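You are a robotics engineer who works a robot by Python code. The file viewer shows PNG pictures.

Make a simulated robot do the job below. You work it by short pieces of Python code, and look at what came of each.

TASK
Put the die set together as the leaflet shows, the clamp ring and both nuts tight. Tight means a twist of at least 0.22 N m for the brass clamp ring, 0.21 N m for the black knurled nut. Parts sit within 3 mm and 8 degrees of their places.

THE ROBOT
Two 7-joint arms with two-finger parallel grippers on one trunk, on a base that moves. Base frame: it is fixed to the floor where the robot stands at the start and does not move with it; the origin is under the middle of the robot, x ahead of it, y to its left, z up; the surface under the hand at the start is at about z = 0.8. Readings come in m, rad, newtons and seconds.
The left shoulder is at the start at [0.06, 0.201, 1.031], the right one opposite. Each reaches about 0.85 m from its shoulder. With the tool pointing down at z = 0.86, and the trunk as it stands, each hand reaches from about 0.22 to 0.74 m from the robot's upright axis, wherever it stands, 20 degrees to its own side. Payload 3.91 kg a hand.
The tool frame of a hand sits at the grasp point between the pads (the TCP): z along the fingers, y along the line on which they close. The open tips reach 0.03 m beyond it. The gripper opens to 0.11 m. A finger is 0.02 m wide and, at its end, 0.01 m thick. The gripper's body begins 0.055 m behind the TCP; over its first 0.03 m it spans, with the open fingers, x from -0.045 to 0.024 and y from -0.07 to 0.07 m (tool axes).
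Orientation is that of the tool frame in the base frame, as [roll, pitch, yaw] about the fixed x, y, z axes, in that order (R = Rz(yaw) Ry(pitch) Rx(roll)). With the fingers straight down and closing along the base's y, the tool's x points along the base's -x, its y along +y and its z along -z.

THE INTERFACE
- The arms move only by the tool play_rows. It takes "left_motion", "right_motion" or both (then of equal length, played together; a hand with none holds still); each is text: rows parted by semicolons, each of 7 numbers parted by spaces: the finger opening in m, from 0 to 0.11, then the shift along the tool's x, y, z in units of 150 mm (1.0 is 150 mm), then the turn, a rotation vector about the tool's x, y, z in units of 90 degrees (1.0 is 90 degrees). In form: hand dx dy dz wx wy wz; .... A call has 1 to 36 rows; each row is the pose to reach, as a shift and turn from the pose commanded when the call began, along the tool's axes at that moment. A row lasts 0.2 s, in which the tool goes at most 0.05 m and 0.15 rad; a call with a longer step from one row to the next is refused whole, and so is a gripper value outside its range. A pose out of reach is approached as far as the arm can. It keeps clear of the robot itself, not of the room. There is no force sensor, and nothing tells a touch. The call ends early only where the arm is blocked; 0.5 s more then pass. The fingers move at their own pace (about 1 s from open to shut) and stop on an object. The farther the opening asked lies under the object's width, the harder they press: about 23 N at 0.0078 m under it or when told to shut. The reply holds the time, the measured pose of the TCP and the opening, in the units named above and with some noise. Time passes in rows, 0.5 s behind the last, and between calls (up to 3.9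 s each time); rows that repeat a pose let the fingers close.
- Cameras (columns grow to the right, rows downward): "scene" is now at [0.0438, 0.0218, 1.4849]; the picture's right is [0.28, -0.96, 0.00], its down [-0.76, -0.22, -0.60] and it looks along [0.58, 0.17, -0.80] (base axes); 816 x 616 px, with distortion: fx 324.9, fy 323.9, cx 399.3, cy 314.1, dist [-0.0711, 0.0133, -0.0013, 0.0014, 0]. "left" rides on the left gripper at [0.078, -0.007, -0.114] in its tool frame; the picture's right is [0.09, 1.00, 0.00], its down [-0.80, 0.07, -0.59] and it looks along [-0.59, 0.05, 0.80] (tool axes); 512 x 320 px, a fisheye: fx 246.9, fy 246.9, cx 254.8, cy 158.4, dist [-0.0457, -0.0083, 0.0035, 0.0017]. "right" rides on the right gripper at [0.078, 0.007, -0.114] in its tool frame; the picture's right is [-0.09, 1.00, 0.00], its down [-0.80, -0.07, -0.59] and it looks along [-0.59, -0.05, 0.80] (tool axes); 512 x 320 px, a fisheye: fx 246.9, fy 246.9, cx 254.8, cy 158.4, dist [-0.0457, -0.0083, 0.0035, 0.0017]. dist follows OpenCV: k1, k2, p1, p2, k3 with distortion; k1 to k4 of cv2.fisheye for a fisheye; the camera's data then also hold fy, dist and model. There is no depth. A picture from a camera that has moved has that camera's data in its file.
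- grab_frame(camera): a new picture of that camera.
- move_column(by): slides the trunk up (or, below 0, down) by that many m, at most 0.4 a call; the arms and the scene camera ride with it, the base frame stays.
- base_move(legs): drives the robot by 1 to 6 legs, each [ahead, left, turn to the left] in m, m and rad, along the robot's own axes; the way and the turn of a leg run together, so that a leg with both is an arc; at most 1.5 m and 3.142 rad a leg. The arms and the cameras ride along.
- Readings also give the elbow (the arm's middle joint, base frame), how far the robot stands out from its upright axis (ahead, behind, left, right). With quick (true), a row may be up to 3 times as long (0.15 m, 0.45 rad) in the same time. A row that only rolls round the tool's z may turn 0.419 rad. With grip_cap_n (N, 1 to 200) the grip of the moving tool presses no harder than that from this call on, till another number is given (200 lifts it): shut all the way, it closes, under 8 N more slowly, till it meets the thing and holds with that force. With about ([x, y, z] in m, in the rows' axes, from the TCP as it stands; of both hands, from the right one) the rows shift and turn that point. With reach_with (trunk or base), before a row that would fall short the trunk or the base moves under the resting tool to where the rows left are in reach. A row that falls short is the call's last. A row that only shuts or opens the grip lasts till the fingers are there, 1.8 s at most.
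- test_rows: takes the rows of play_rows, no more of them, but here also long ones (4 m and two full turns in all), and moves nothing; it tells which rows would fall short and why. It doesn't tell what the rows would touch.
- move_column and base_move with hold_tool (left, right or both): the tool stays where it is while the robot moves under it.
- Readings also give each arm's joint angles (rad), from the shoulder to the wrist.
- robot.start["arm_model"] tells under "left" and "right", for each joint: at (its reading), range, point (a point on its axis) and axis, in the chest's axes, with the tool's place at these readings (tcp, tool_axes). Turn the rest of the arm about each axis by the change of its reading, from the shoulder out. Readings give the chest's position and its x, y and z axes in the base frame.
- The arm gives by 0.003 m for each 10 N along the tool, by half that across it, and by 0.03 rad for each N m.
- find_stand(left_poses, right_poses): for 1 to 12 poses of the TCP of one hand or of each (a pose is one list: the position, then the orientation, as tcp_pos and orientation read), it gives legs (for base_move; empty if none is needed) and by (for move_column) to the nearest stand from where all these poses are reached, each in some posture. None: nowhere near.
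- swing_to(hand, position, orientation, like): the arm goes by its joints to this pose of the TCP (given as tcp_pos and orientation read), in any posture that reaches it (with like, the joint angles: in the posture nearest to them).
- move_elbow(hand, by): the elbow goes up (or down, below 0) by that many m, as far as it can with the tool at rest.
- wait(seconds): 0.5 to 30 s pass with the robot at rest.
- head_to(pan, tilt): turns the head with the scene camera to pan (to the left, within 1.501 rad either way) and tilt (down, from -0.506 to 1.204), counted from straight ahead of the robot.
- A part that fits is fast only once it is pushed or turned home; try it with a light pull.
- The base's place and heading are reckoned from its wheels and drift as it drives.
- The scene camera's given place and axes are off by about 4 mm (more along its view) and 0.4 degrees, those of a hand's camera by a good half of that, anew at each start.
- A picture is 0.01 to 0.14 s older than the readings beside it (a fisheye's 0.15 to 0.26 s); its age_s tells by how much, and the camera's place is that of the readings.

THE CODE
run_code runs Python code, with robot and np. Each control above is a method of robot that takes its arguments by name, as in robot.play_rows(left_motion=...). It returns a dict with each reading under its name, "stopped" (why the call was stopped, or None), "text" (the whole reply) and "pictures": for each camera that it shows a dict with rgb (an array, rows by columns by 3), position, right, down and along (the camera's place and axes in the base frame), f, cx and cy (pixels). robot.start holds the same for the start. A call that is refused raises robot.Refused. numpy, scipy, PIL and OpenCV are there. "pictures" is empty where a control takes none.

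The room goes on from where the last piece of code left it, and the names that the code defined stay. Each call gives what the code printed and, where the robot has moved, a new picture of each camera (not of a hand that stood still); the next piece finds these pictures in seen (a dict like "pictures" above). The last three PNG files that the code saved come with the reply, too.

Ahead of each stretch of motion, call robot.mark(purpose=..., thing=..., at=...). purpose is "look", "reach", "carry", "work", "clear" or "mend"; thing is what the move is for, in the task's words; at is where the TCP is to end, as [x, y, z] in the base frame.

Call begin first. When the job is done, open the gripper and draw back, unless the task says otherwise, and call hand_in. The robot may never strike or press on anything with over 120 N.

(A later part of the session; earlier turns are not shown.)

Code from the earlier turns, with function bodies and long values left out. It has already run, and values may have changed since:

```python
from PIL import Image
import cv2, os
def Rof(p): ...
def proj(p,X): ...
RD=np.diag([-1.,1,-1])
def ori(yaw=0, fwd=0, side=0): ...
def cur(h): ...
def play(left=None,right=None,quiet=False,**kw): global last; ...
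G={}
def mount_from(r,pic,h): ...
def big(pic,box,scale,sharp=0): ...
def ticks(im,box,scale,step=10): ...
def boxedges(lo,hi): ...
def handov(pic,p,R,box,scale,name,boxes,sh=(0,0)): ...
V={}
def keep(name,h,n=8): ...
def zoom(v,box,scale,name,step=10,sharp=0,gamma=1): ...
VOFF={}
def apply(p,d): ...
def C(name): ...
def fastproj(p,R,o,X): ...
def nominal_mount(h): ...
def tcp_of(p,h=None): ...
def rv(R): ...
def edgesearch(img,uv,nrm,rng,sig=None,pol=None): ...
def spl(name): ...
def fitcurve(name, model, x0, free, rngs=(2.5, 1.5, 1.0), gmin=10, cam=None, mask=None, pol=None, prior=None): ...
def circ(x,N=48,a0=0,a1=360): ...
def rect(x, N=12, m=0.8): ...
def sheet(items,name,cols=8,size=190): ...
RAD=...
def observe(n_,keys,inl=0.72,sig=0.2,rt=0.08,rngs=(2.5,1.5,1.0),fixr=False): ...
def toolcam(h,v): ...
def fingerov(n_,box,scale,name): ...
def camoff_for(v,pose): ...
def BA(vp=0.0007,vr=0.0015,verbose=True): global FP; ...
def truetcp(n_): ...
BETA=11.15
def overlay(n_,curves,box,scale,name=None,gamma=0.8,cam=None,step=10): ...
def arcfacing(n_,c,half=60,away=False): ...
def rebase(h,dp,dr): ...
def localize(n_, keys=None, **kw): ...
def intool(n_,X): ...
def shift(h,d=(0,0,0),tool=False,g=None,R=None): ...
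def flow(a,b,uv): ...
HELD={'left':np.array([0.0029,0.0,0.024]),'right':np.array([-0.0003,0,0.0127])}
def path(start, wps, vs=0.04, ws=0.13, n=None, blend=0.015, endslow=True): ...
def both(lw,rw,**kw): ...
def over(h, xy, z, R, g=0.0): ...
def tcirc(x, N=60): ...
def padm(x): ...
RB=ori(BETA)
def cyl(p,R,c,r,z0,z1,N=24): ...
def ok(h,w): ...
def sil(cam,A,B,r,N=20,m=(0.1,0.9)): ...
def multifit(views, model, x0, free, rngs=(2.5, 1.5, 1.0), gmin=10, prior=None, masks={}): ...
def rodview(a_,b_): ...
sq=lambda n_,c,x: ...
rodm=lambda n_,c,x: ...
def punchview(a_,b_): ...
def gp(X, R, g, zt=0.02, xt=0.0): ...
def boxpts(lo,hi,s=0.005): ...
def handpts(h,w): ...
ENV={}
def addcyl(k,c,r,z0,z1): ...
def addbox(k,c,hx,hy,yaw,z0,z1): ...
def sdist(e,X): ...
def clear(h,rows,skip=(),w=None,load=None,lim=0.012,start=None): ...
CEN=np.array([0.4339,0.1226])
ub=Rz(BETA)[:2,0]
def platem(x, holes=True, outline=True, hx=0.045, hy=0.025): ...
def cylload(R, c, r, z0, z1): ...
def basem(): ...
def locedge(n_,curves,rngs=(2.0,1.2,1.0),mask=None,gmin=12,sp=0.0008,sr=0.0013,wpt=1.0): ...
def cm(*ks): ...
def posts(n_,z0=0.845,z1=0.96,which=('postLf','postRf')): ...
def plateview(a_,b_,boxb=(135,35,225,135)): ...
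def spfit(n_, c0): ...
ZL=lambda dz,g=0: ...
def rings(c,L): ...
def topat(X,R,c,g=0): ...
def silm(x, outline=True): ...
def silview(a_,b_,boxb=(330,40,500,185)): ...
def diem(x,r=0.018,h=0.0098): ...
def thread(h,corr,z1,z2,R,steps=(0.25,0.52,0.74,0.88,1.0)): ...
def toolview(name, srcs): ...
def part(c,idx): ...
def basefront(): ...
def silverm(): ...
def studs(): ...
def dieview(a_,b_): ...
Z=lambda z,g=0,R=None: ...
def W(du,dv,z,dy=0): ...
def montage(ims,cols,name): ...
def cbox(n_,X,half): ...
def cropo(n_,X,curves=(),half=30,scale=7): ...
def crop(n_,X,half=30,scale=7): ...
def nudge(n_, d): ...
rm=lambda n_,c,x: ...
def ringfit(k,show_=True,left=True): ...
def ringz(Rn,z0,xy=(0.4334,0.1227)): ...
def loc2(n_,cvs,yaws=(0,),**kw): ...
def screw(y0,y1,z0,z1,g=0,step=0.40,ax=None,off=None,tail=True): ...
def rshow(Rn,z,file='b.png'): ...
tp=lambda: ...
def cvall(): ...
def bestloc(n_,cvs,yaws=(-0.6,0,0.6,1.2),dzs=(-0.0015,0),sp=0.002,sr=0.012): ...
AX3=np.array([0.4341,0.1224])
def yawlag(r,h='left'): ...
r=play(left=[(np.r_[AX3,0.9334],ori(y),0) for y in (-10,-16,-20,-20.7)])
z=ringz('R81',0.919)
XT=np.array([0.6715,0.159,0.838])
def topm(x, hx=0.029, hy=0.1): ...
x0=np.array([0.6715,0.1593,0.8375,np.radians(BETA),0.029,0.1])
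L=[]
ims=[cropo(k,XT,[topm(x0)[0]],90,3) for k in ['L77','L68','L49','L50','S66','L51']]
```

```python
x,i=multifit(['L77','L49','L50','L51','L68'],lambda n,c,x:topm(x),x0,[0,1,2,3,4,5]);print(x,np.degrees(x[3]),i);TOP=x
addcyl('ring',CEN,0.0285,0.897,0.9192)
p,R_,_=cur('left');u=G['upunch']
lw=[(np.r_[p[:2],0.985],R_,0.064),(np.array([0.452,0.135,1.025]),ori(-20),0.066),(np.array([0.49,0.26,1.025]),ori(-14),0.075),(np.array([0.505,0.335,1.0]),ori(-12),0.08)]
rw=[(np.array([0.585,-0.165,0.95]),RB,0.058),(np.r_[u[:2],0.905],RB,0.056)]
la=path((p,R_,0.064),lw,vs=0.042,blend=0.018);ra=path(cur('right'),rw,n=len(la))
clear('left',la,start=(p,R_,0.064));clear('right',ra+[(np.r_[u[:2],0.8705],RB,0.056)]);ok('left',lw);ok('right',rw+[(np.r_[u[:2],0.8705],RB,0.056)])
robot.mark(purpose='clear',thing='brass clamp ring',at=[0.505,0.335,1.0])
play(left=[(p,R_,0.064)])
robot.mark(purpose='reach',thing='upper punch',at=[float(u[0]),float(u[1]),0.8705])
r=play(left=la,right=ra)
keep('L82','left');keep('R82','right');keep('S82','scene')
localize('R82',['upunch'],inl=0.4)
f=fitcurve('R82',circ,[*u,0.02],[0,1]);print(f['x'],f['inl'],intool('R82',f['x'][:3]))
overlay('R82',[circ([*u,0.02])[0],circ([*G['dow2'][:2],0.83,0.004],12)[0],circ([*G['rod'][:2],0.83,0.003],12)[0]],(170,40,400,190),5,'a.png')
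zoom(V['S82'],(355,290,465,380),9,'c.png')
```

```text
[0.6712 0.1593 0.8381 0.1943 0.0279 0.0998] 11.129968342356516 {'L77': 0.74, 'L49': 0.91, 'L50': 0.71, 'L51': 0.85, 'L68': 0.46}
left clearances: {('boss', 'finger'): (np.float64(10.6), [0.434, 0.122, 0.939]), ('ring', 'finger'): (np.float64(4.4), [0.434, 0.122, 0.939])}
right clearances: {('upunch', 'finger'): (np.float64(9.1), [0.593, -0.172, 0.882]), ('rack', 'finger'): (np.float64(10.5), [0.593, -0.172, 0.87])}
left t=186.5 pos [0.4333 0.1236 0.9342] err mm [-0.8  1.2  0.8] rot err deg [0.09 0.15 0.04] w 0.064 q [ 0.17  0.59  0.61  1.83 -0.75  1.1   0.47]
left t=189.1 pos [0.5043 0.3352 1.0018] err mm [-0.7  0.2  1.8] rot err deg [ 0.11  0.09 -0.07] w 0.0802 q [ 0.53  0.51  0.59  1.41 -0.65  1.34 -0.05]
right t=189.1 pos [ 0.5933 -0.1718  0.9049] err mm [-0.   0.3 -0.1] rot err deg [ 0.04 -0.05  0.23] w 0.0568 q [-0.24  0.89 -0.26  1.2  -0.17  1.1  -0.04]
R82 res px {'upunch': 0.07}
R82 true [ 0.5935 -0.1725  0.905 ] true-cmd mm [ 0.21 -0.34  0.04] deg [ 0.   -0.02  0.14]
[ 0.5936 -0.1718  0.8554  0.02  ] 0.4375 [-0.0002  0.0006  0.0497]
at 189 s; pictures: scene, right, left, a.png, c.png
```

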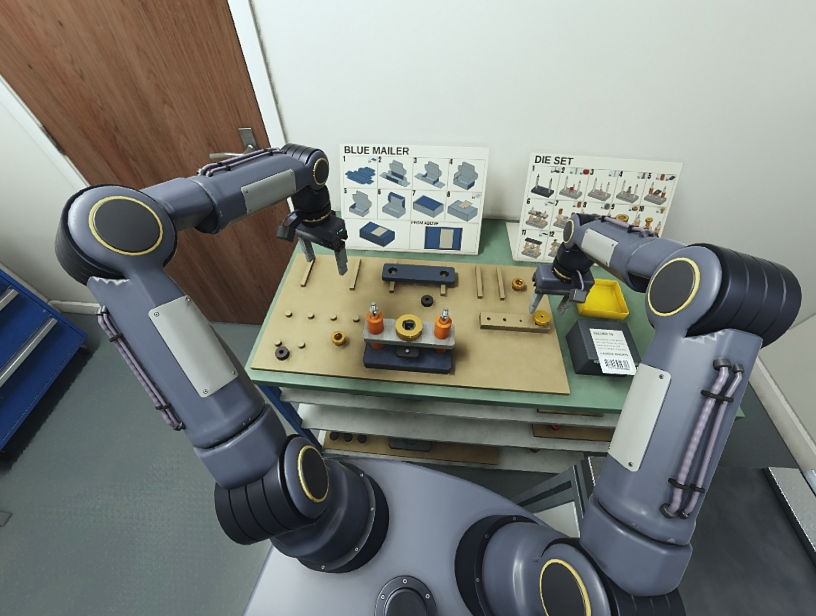

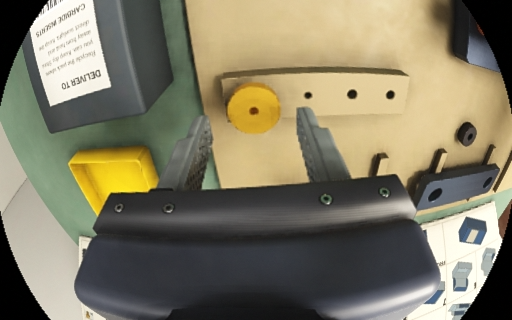

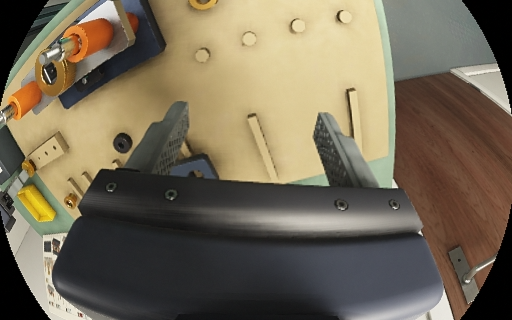

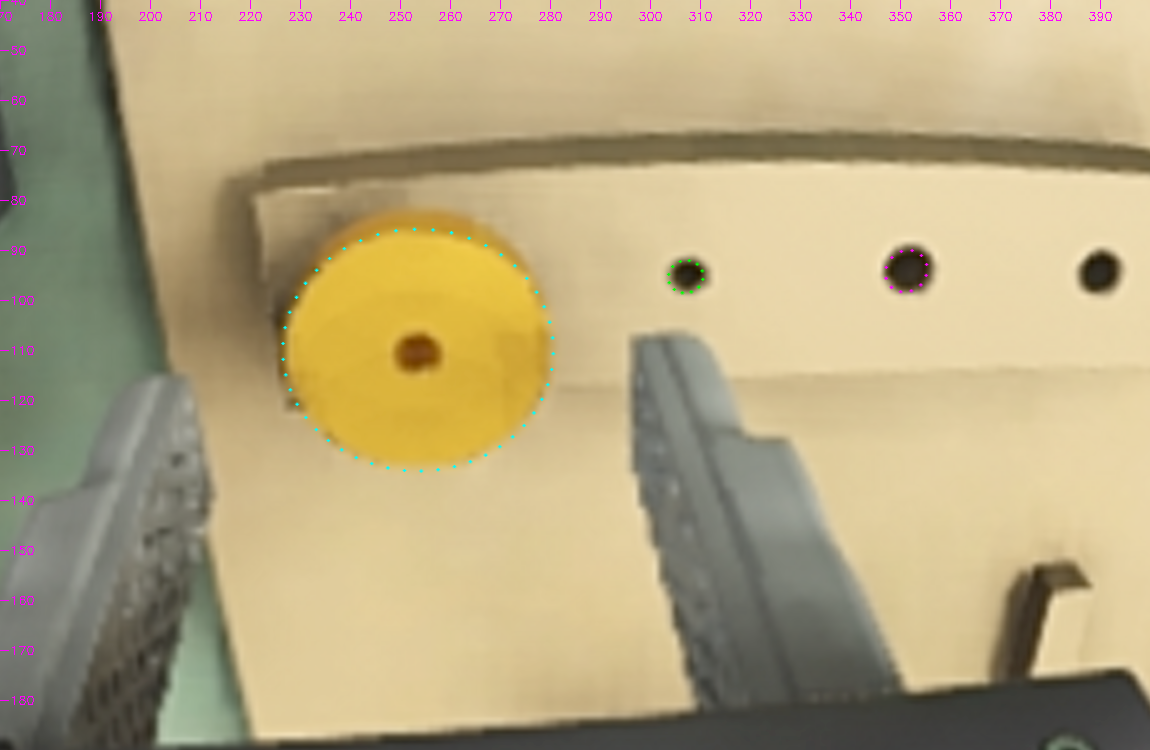

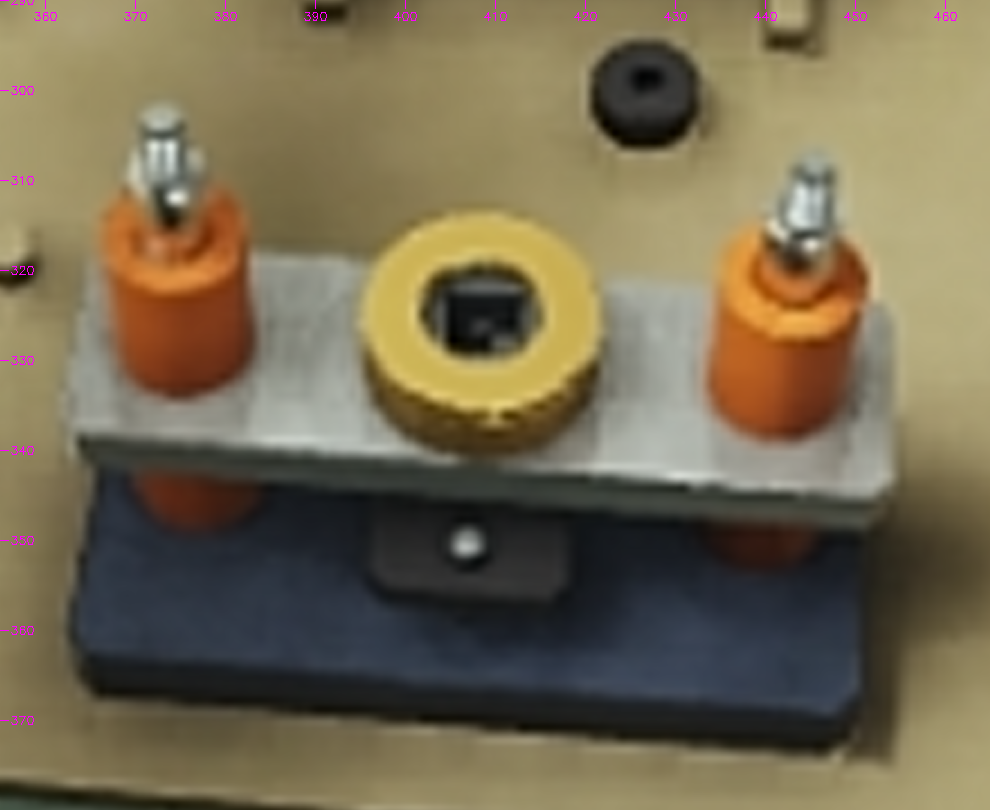

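```python
tg=np.r_[u[:2]+[0.0002,0.0002],0.8695]
r=play(right=[(tg+[0,0,d],RB,g) for d,g in ((0.026,0.054),(0.012,0.052),(0.003,0.05),(0,0.05))]);keep('R83','right')
localize('R83',['upunch'],inl=0.4)
f=fitcurve('R83',circ,[*u,0.0197],[0,1]);print(f['x'],f['inl'],intool('R83',f['x'][:3]))
f=fitcurve('R83',circ,[*u,0.003],[0,1,3]);print(f['x'],f['inl'],intool('R83',f['x'][:3]))
overlay('R83',[circ([*u,0.02])[0],circ([*G['dow2'][:2],0.83,0.004],12)[0],circ([*G['rod'][:2],0.83,0.003],12)[0]],(170,40,400,190),5,'a.png')
```

```text
right t=190.5 pos [ 0.5922 -0.1719  0.8699] err mm [-1.3  0.   0.4] rot err deg [0.15 0.32 0.17] w 0.0496 q [-0.22  0.95 -0.26  1.22 -0.17  1.03 -0.04]
R83 res px {'upunch': 0.02}
R83 true [ 0.5932 -0.1719  0.8697] true-cmd mm [-0.25  0.05  0.2 ] deg [0.04 0.29 0.11]
[ 0.5934 -0.1722  0.8554  0.0197] 0.5208333333333334 [-0.0002 -0.0004  0.0143]
[ 0.593  -0.1724  0.8554  0.0031] 0.7083333333333334 [ 0.0003 -0.0005  0.0143]
at 191 s; pictures: scene, right, a.png
```

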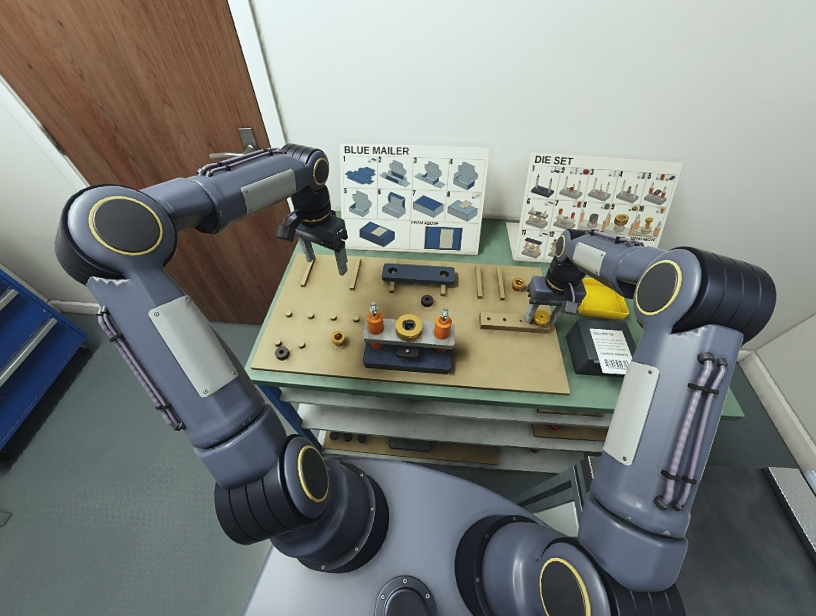

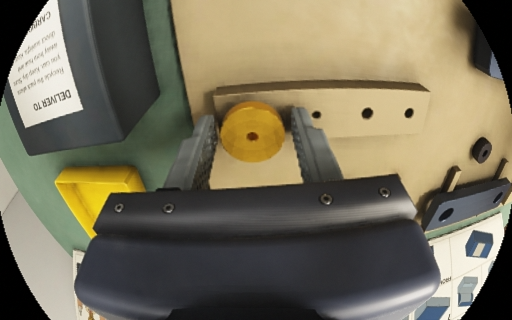

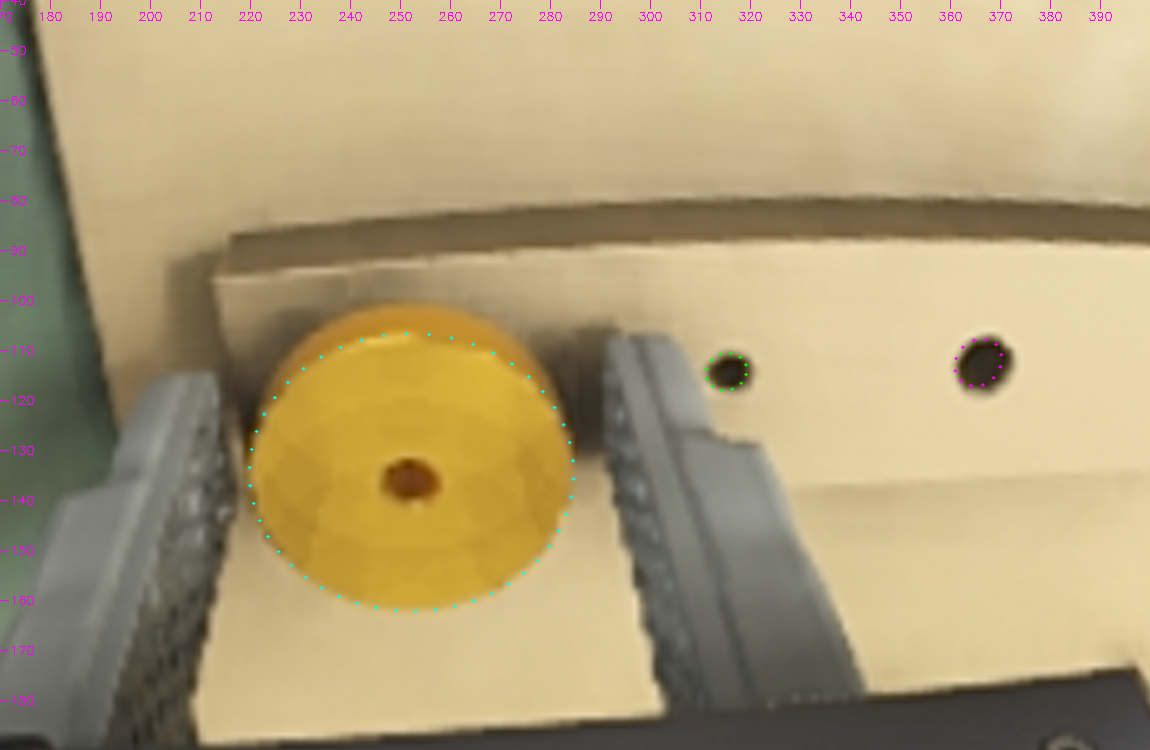

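```python
p,R_,_=cur('right')
r=play(right=[(p,R_,0)]); assert 0.036<r['right_gripper_width']<0.043
ENV.pop('upunch');HELD['right']=np.array([0,0,0.0587])
hov=over('right',CEN+[-0.0002,0],0.985,RB)
wps=[(np.r_[p[:2],0.915],RB,0),(np.array([0.57,-0.10,0.975]),RB,0),(np.array([0.515,0.10,1.005]),RB,0),(np.r_[hov[0][:2]+0.012*ub,1.003],RB,0),(np.r_[hov[0][:2],0.995],RB,0),hov]
rows=[(np.r_[p[:2],0.876],RB,0),(np.r_[p[:2],0.893],RB,0)];rows+=path(rows[-1],wps,vs=0.042,blend=0.014)
ld=np.r_[cylload(RD,[0,0,0.0587],0.013,0,0.035),cylload(RD,[0,0,0.0233],0.02,0,0.009)]
clear('right',rows,w=0.04,load=ld,skip=('board','rack'));ok('right',wps)
robot.mark(purpose='carry',thing='upper punch',at=[float(CEN[0]),float(CEN[1]),0.956])
r=play(right=rows);keep('L84','left');keep('R84','right')
```

```text
right t=191.7 pos [ 0.593  -0.1715  0.8711] err mm [-0.5  0.4  1.6] rot err deg [0.03 0.3  0.17] w 0.039 q [-0.22  0.94 -0.26  1.21 -0.17  1.03 -0.04]
right clearances: {('die', 'load'): (np.float64(11.3), [0.434, 0.123, 0.985]), ('ring', 'load'): (np.float64(7.1), [0.434, 0.123, 0.985])}
right t=194.9 pos [0.4322 0.1236 0.984 ] err mm [-1.5  1.  -1. ] rot err deg [0.03 0.3  0.17] w 0.039 q [-0.89  0.88 -0.21  1.3  -0.1   1.21  0.59]
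at 195 s; pictures: scene, right
```

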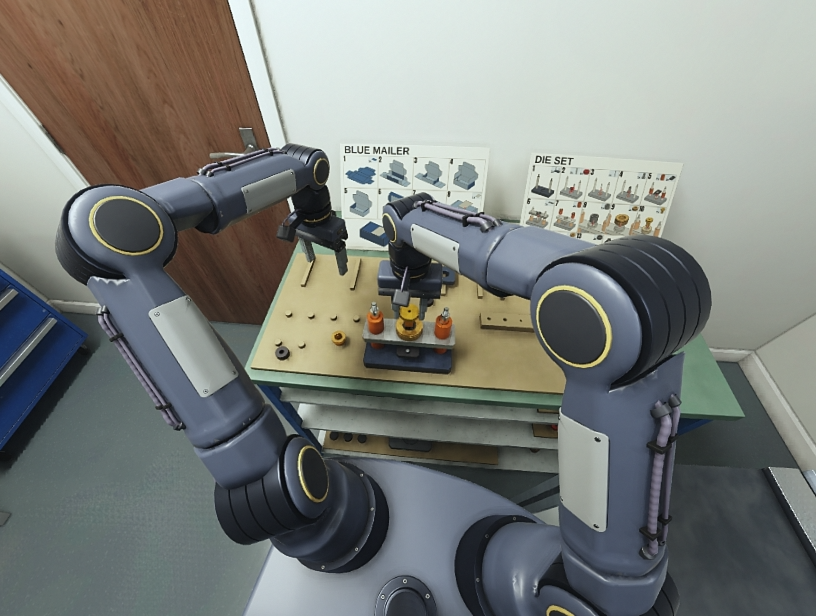

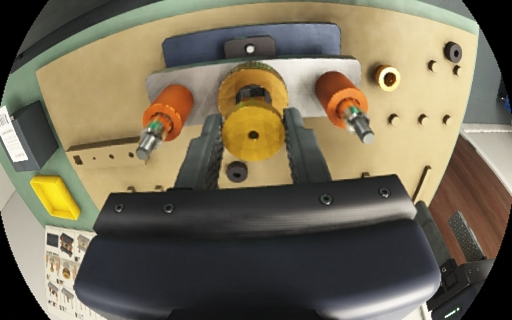

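```python
cv2_=[basefront(),circ([*G['postLf'][:2],0.983,0.0042],24),circ([*G['postRf'][:2],0.983,0.0042],24),circ([*G['dowN'][:2],0.87,0.0035],12)]+cm('bushL','nutL','nutR')
bestloc('R84',cv2_+[silverm()],yaws=(0,),sr=0.003)
bestloc('L84',[basem(),silverm(),circ([*G['postLf'][:2],0.983,0.0042],24),circ([*G['postRf'][:2],0.983,0.0042],24)]+cm('bushL','nutR'),yaws=(0,),sr=0.003)
p,Rt=truetcp('R84');hc=p+Rt@np.array([0,0,0.0150])
def pm(x): # head top centre xyz, shank length, yaw
    return [circ([*x[:3],0.0197],40)[0],rect([x[0],x[1],x[2]-x[3],0.009,0.009,x[4]],8,1)[0],circ([x[0],x[1],x[2]-0.009,0.0197],40)[0]]
cv=pm([*hc,0.0444,np.radians(BETA)])+[rect([*CEN,0.9146,0.0098,0.0098,np.radians(12)],8,1)[0],circ([*CEN,0.919,0.0146])[0],circ([*CEN,0.919,0.0283])[0]]
im=overlay('R84',[],(210,55,300,170),8,gamma=0.6);im2=overlay('R84',cv,(210,55,300,170),8,gamma=0.6);Image.fromarray(np.hstack([im,im2])).save('a.png')
im=overlay('L84',[],(5,40,85,125),9,gamma=0.7);im2=overlay('L84',cv,(5,40,85,125),9,gamma=0.7);Image.fromarray(np.hstack([im,im2])).save('b.png')
keep('S84','scene');zoom(V['S84'],(385,295,435,345),16,'c.png',gamma=0.7,sharp=0.5)
```

```text
R84 edges 185/364 true [0.4338 0.1228 0.987 ] true-cmd mm [0.1  0.19 1.97] deg [ 0.09 -0.15  0.16]
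L84 edges 193/416 true [0.5053 0.335  1.0005] true-cmd mm [ 0.34 -0.04  0.55] deg [ 0.17  0.25 -0.08]
at 195 s; pictures: a.png, b.png, c.png
```

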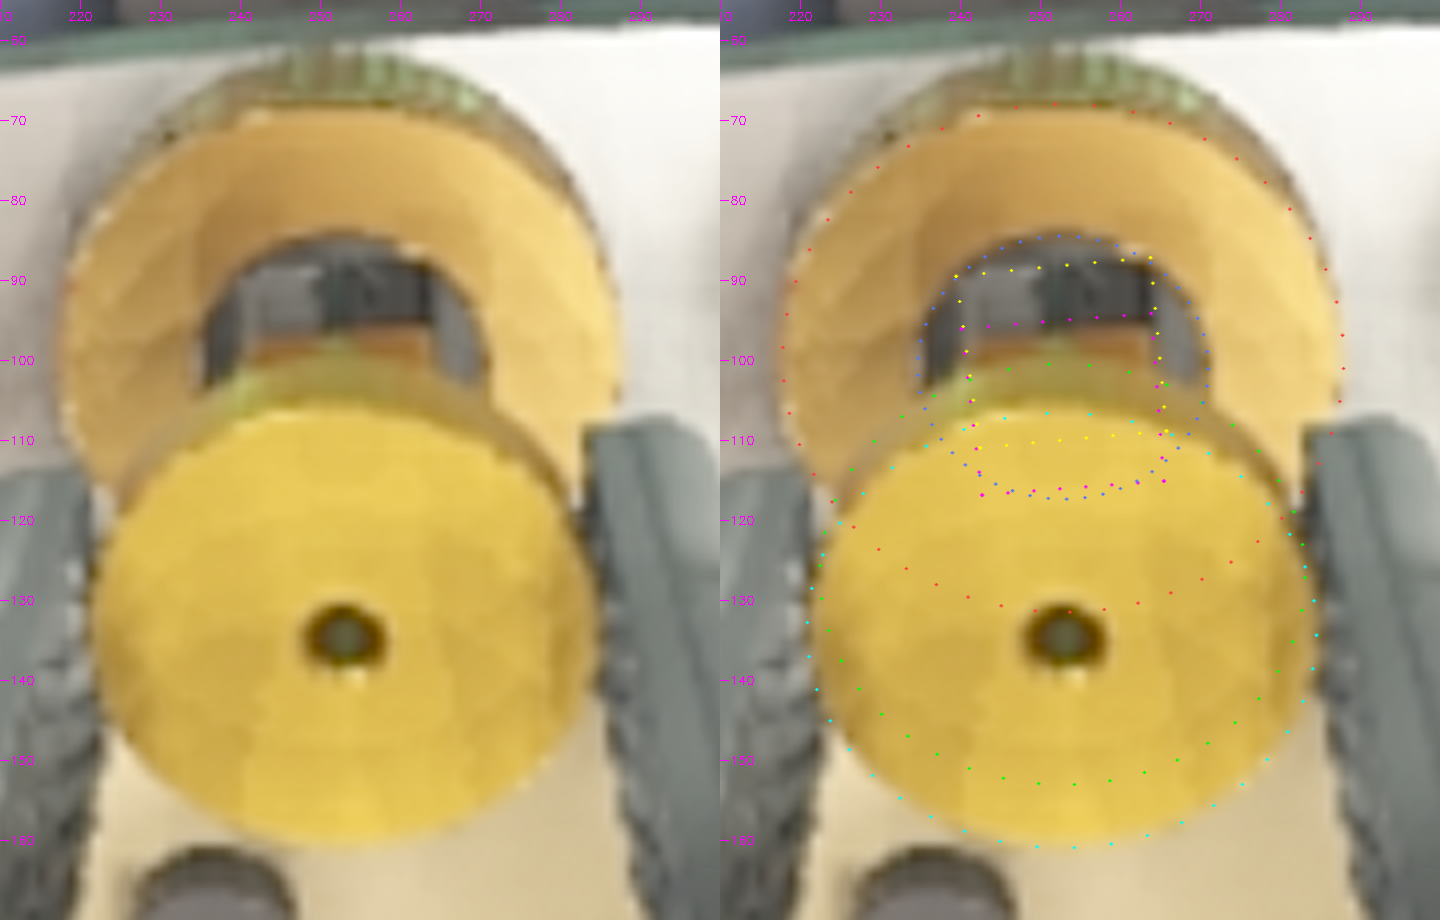

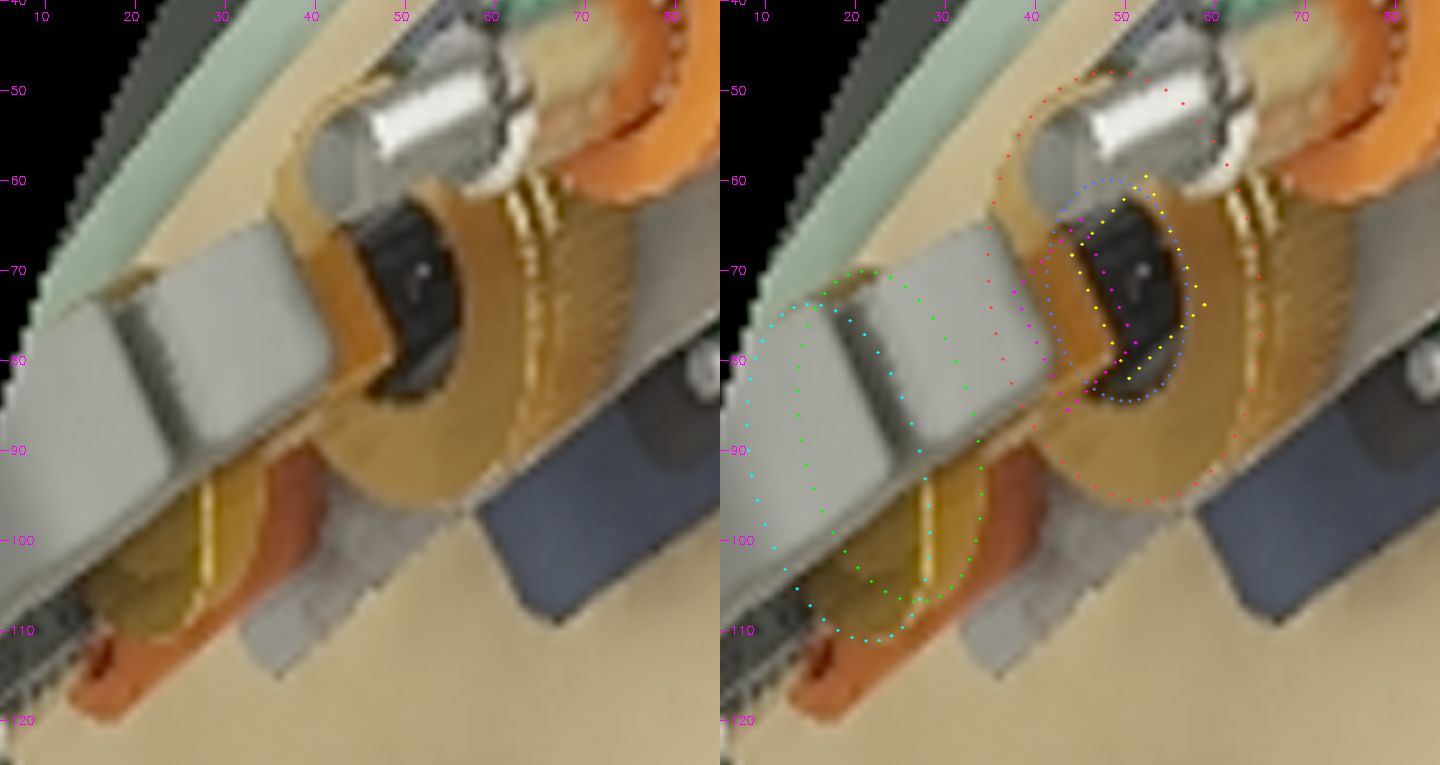

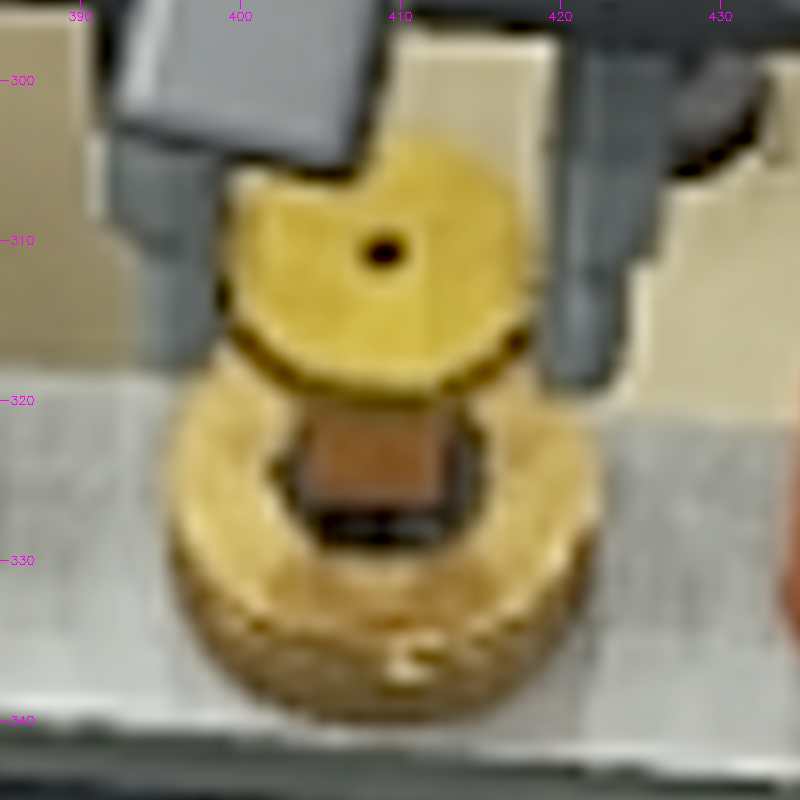

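```python
def edges_(x,sides,N=14,m=0.75):  # x,y,z,h,yaw ; sides 0:+x 1:+y 2:-x 3:-y
    X,T=rect([x[0],x[1],x[2],x[3],x[3],x[4]],N,m);k=np.concatenate([np.arange(s*N,(s+1)*N) for s in sides]);return X[k],T[k]
def shm(n,c,x):
    X,T=edges_(x,[2] if n[0]=='R' else [1])
    # vertical edges
    cs=np.array([[np.cos(x[4]),np.sin(x[4])],[-np.sin(x[4]),np.cos(x[4])]])
    for q in ([(-1,1),(-1,-1)] if n[0]=='R' else [(-1,1),(1,-1)]):
        c_=x[:2]+x[3]*np.array(q)@cs
        zz=np.linspace(0.001,0.006,5) if n[0]=='R' else np.linspace(0.002,0.007,5)
        X=np.r_[X,np.c_[np.tile(c_,(5,1)),x[2]+zz]];T=np.r_[T,np.tile([0,0,1.],(5,1))]
    return X,T
xs,i=multifit(['R84','L84'],shm,[hc[0],hc[1],hc[2]-0.042,0.009,np.radians(BETA)],[0,1,2,4],gmin=5,prior=[0.001,0.001,0.002,0.1]);print('shank',xs,np.degrees(xs[4]),i)
xh,i=multifit(['R84','L84'],lambda n,c,x:circ([*x,0.0197],40),hc,[0,1,2],gmin=5);print('head',xh,i,intool('R84',xh))
xr,i=multifit(['R84','L84'],rm,[*CEN,0.919],[0,1,2],gmin=5);print('ring',xr,i)
for n_ in ('L80','L81','L79','L77'):
    pass
def holem(n,c,x):
    X,T=edges_(x,[1,2,3]);u_=(X[:,:2]-CEN)@ub;k=u_<0.001;return X[k],T[k]
N0=len(holem(0,0,[*CEN,0.9146,0.0098,np.radians(12)])[0])
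def holem(n,c,x):
    X,T=edges_(x,[1,2,3]);k=np.r_[8:14,14:28,28:34];return X[k],T[k]
xd,i=multifit(['R84'],holem,[*CEN,0.9146,0.0098,np.radians(12)],[0,1,3,4],gmin=3,rngs=(1.5,1));print('hole',xd,np.degrees(xd[4]),i)
cv=[shm('R',0,xs)[0],holem(0,0,xd)[0]]
im=overlay('R84',cv,(228,78,278,112),22,'a.png',gamma=0.6,step=5)
```

```text
shank [0.4338 0.1229 0.9308 0.009  0.2099] 12.024884561408497 {'R84': 0.58, 'L84': 0.83}
head [0.4331 0.1228 0.9727] {'R84': 0.57, 'L84': 0.7} [0.0007 0.0001 0.0143]
ring [0.4341 0.1225 0.9201] {'R84': 0.41, 'L84': 0.61}
hole [0.4335 0.1224 0.9146 0.0097 0.1991] 11.408985513086705 {'R84': 0.92}
at 195 s; pictures: a.png
```

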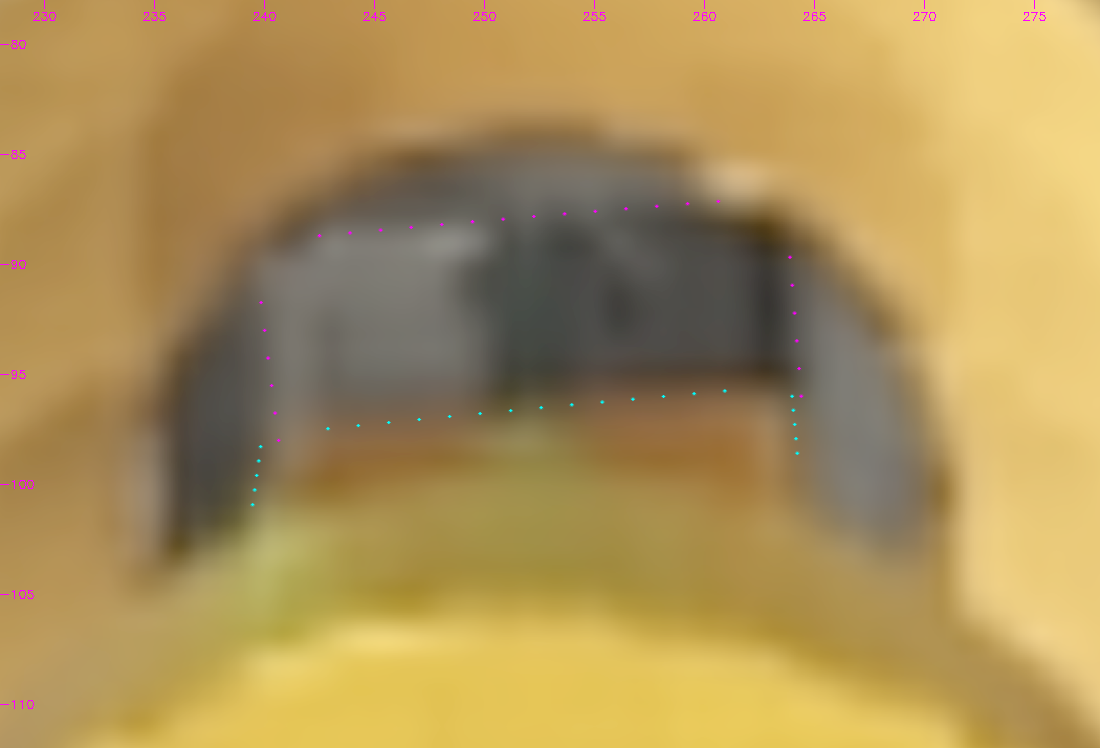

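```python
p,R_,_=cur('right');q=p[:2]+[0,-0.0004];R2=ori(BETA-0.3)
r=play(right=[(np.r_[q,z],R2,0) for z in (0.981,0.974,0.970,0.967,0.9645,0.964)]);keep('L85','left');keep('R85','right')
bestloc('R85',cv2_+[silverm()],yaws=(0,),sr=0.003)
VOFF['L85']=VOFF['L84'].copy()+np.r_[Rof(V['L85']).T@(np.array(V['L84']['position'])-V['L85']['position']),cv2.Rodrigues(Rof(V['L85']).T@Rof(V['L84']))[0].ravel()]
p,Rt=truetcp('R85');hc=p+Rt@np.array([0.0005,0,0.0143])
xh,i=multifit(['R85','L85'],lambda n,c,x:circ([*x,0.0197],40),hc,[0,1,2],gmin=5);print('head',xh,i,intool('R85',xh))
cv=pm([*xh,0.042,np.radians(BETA)])
Image.fromarray(np.hstack([overlay('R85',cv,(210,55,300,170),7,gamma=0.6),overlay('L85',cv,(0,20,90,135),7,gamma=0.7)])).save('a.png')
```

```text
right t=196.4 pos [0.4332 0.1228 0.9628] err mm [-0.5  0.6 -1.2] rot err deg [-0.09 -0.02 -0.16] w 0.039 q [-0.88  0.91 -0.21  1.33 -0.1   1.15  0.6 ]
R85 edges 184/364 true [0.4331 0.1227 0.9638] true-cmd mm [-0.59  0.48 -0.22] deg [ 0.01 -0.32 -0.06]
head [0.4326 0.1225 0.9495] {'R85': 0.6, 'L85': 0.45} [ 0.0006 -0.      0.0142]
at 196 s; pictures: scene, right, a.png
```

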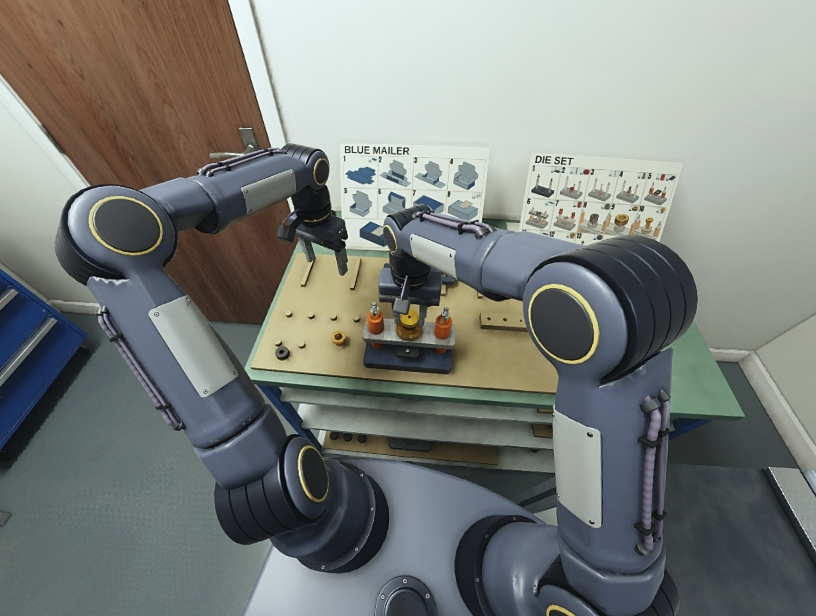

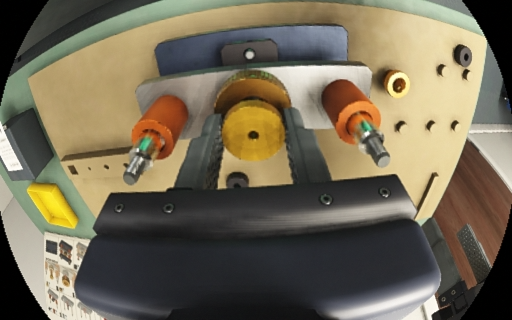

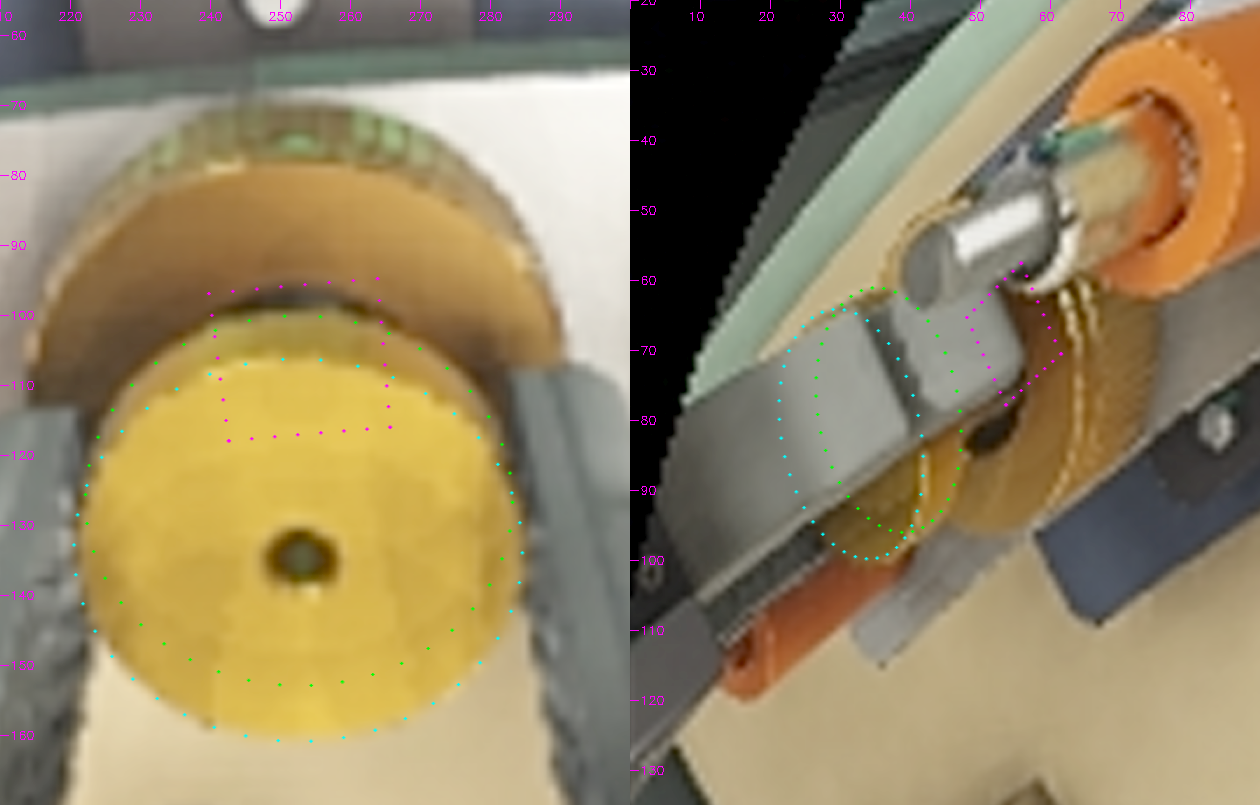

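```python
p,R_,_=cur('right');q=p[:2]+[0.0007,0]
r=play(right=[(np.r_[q,z],R_,0) for z in (0.960,0.956,0.953,0.951,0.9503)]);keep('L86','left');keep('R86','right')
def samecam(n,ref): VOFF[n]=VOFF[ref].copy()+np.r_[Rof(V[n]).T@(np.array(V[ref]['position'])-V[n]['position']),cv2.Rodrigues(Rof(V[n]).T@Rof(V[ref]))[0].ravel()]
samecam('L86','L84');bestloc('R86',cv2_+[silverm()],yaws=(0,),sr=0.003)
p,Rt=truetcp('R86');hc=p+Rt@np.array([0.0005,0,0.0143])
xh,i=multifit(['R86','L86'],lambda n,c,x:circ([*x,0.0197],40),hc,[0,1,2],gmin=5);print('head',xh,i,intool('R86',xh))
cv=pm([*xh,0.042,np.radians(BETA)])
Image.fromarray(np.hstack([overlay('R86',cv,(210,55,300,170),7,gamma=0.6),overlay('L86',cv,(0,20,90,135),7,gamma=0.7)])).save('a.png')
```

```text
right t=197.6 pos [0.4336 0.1232 0.9559] err mm [-0.8  1.   5.6] rot err deg [-0.26  0.24  0.01] w 0.039 q [-0.88  0.92 -0.21  1.33 -0.1   1.14  0.59]
R86 edges 176/364 true [0.4338 0.1229 0.9559] true-cmd mm [-0.56  0.68  5.55] deg [-0.19  0.09 -0.1 ]
head [0.4335 0.1228 0.9411] {'R86': 0.57, 'L86': 0.35} [ 0.0003 -0.      0.0147]
at 198 s; pictures: scene, right, a.png
```

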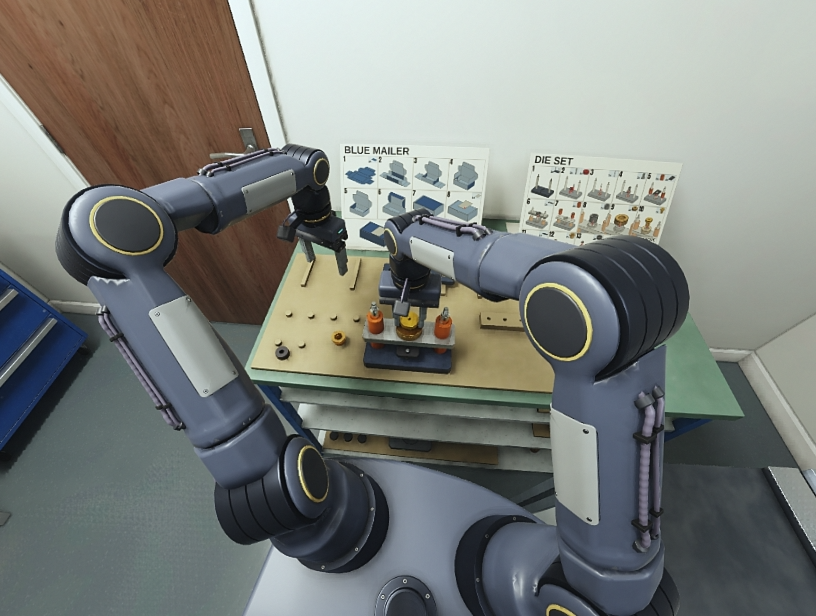

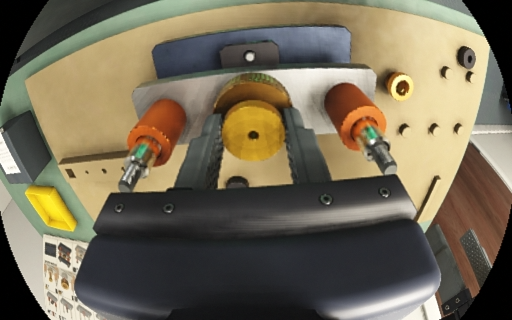

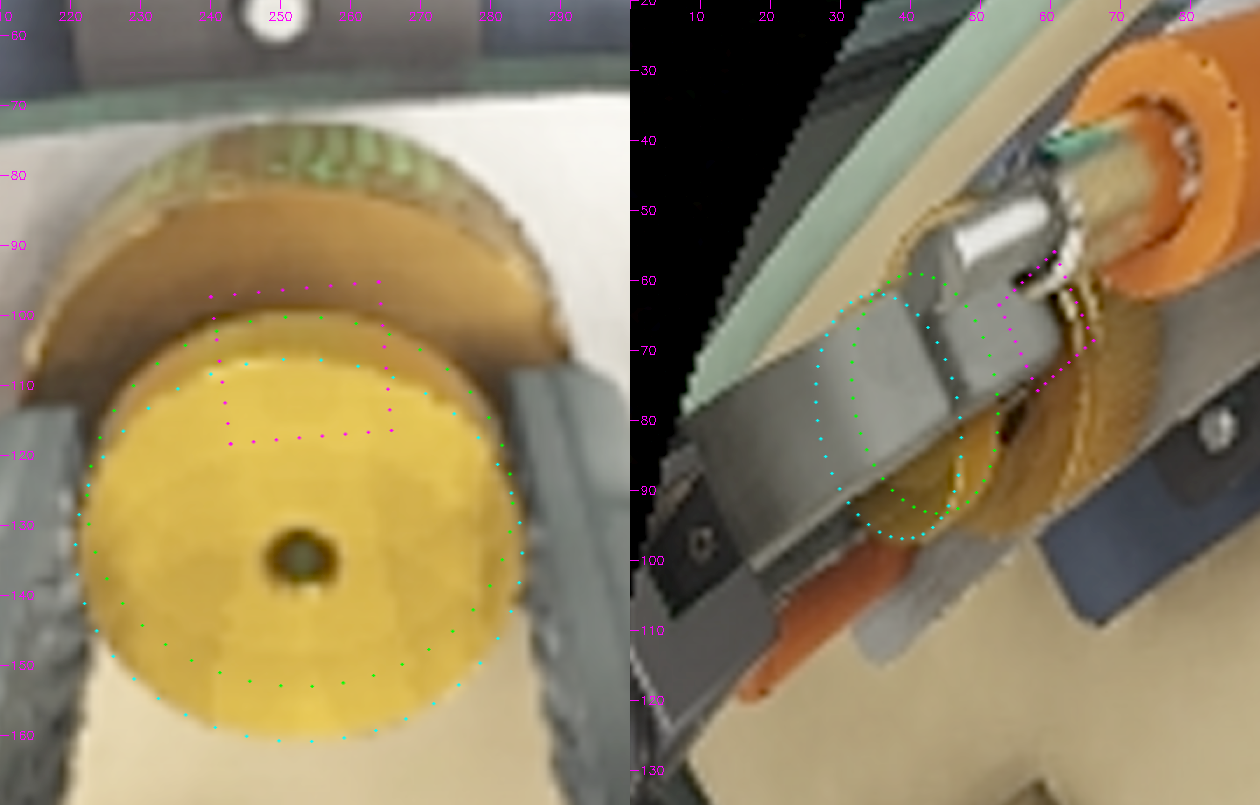

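```python
XB=np.array([0.712,-0.119,0.8352]);L=[]
for k in V:
    if k[0] in 'RL' and 'tcp' in V[k]:
        c=C(k);uv=proj(c,XB);d=XB-np.array(c['position']);
        if 20<uv[0]<492 and 10<uv[1]<178 and np.linalg.norm(d)<0.46: L.append((k,np.round(uv).tolist(),round(float(np.linalg.norm(d)),3)))
print(L)
L.sort(key=lambda a:a[2]);ks=[a[0] for a in L[:5]]+['S82']
montage([cropo(k,XB,[circ([*XB,0.0165],24)[0],circ([*XB[:2],0.811,0.012],24)[0]],30,7) for k in ks],3,'t2.png')
```

```text
[('R2', [229.0, 125.0], 0.376), ('R42', [37.0, 101.0], 0.283), ('R45', [24.0, 32.0], 0.414), ('R57', [205.0, 170.0], 0.238)]
at 198 s; pictures: t2.png
```

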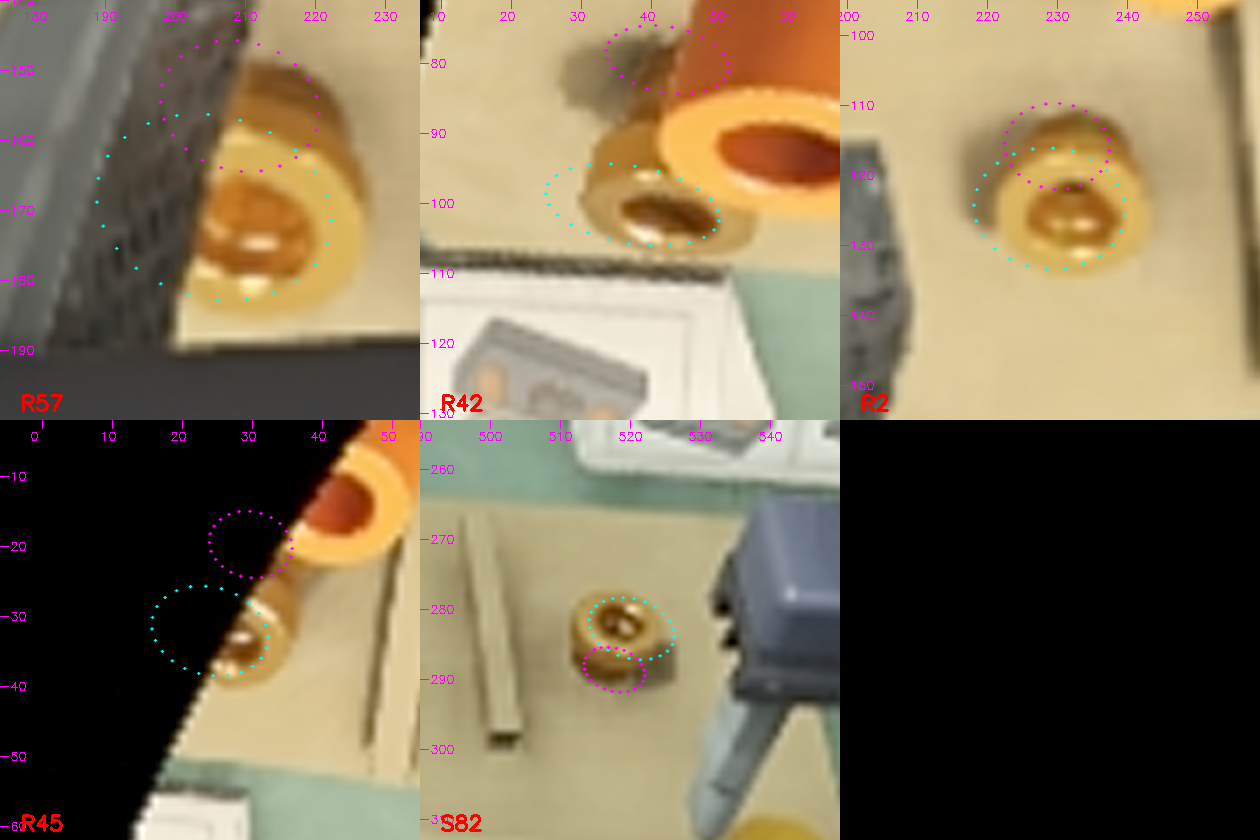

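```python
xb,i=multifit(['R57','R2','R42'],lambda n,c,x:circ([*x,0.0165],36),[0.7135,-0.1137,0.8352],[0,1],rngs=(3,2,1));print(xb,i)
G['bushR']=xb;RAD['bushR']=0.0165;addcyl('bushR',xb,0.0165,0.812,0.836)
XL=G['bushL'];L=[]
for k in V:
    if k[0] in 'RL' and 'tcp' in V[k]:
        c=C(k);uv=proj(c,XL);d=XL-np.array(c['position']);
        if 20<uv[0]<492 and 10<uv[1]<178 and np.linalg.norm(d)<0.22: L.append((k,np.round(uv).tolist(),round(float(np.linalg.norm(d)),3),round(np.degrees(np.arcsin(-d[2]/np.linalg.norm(d))))))
print(L)
cvb=lambda X,zf=0.008,rb=0.012:[circ([*X,0.0165],32)[0],circ([*X,0.009],24)[0],circ([X[0],X[1],X[2]-zf,0.0165],32)[0],circ([*X[:2],0.811,rb],24)[0]]
montage([cropo(k,XL-[0,0,0.01],cvb(XL),45,5.5) for k in ['L44','L43','L36','L8','L31','L67']],3,'t2.png')
```

```text
[ 0.7134 -0.1139  0.8352] {'R57': 0.64, 'R2': 0.81, 'R42': 0.42}
[('L29', [183.0, 112.0], 0.212, 60), ('L30', [171.0, 130.0], 0.183, 55), ('L31', [171.0, 130.0], 0.183, 55), ('L44', [385.0, 17.0], 0.11, 41), ('L66', [338.0, 129.0], 0.2, 55), ('L67', [351.0, 162.0], 0.172, 47)]
at 198 s; pictures: t2.png
```

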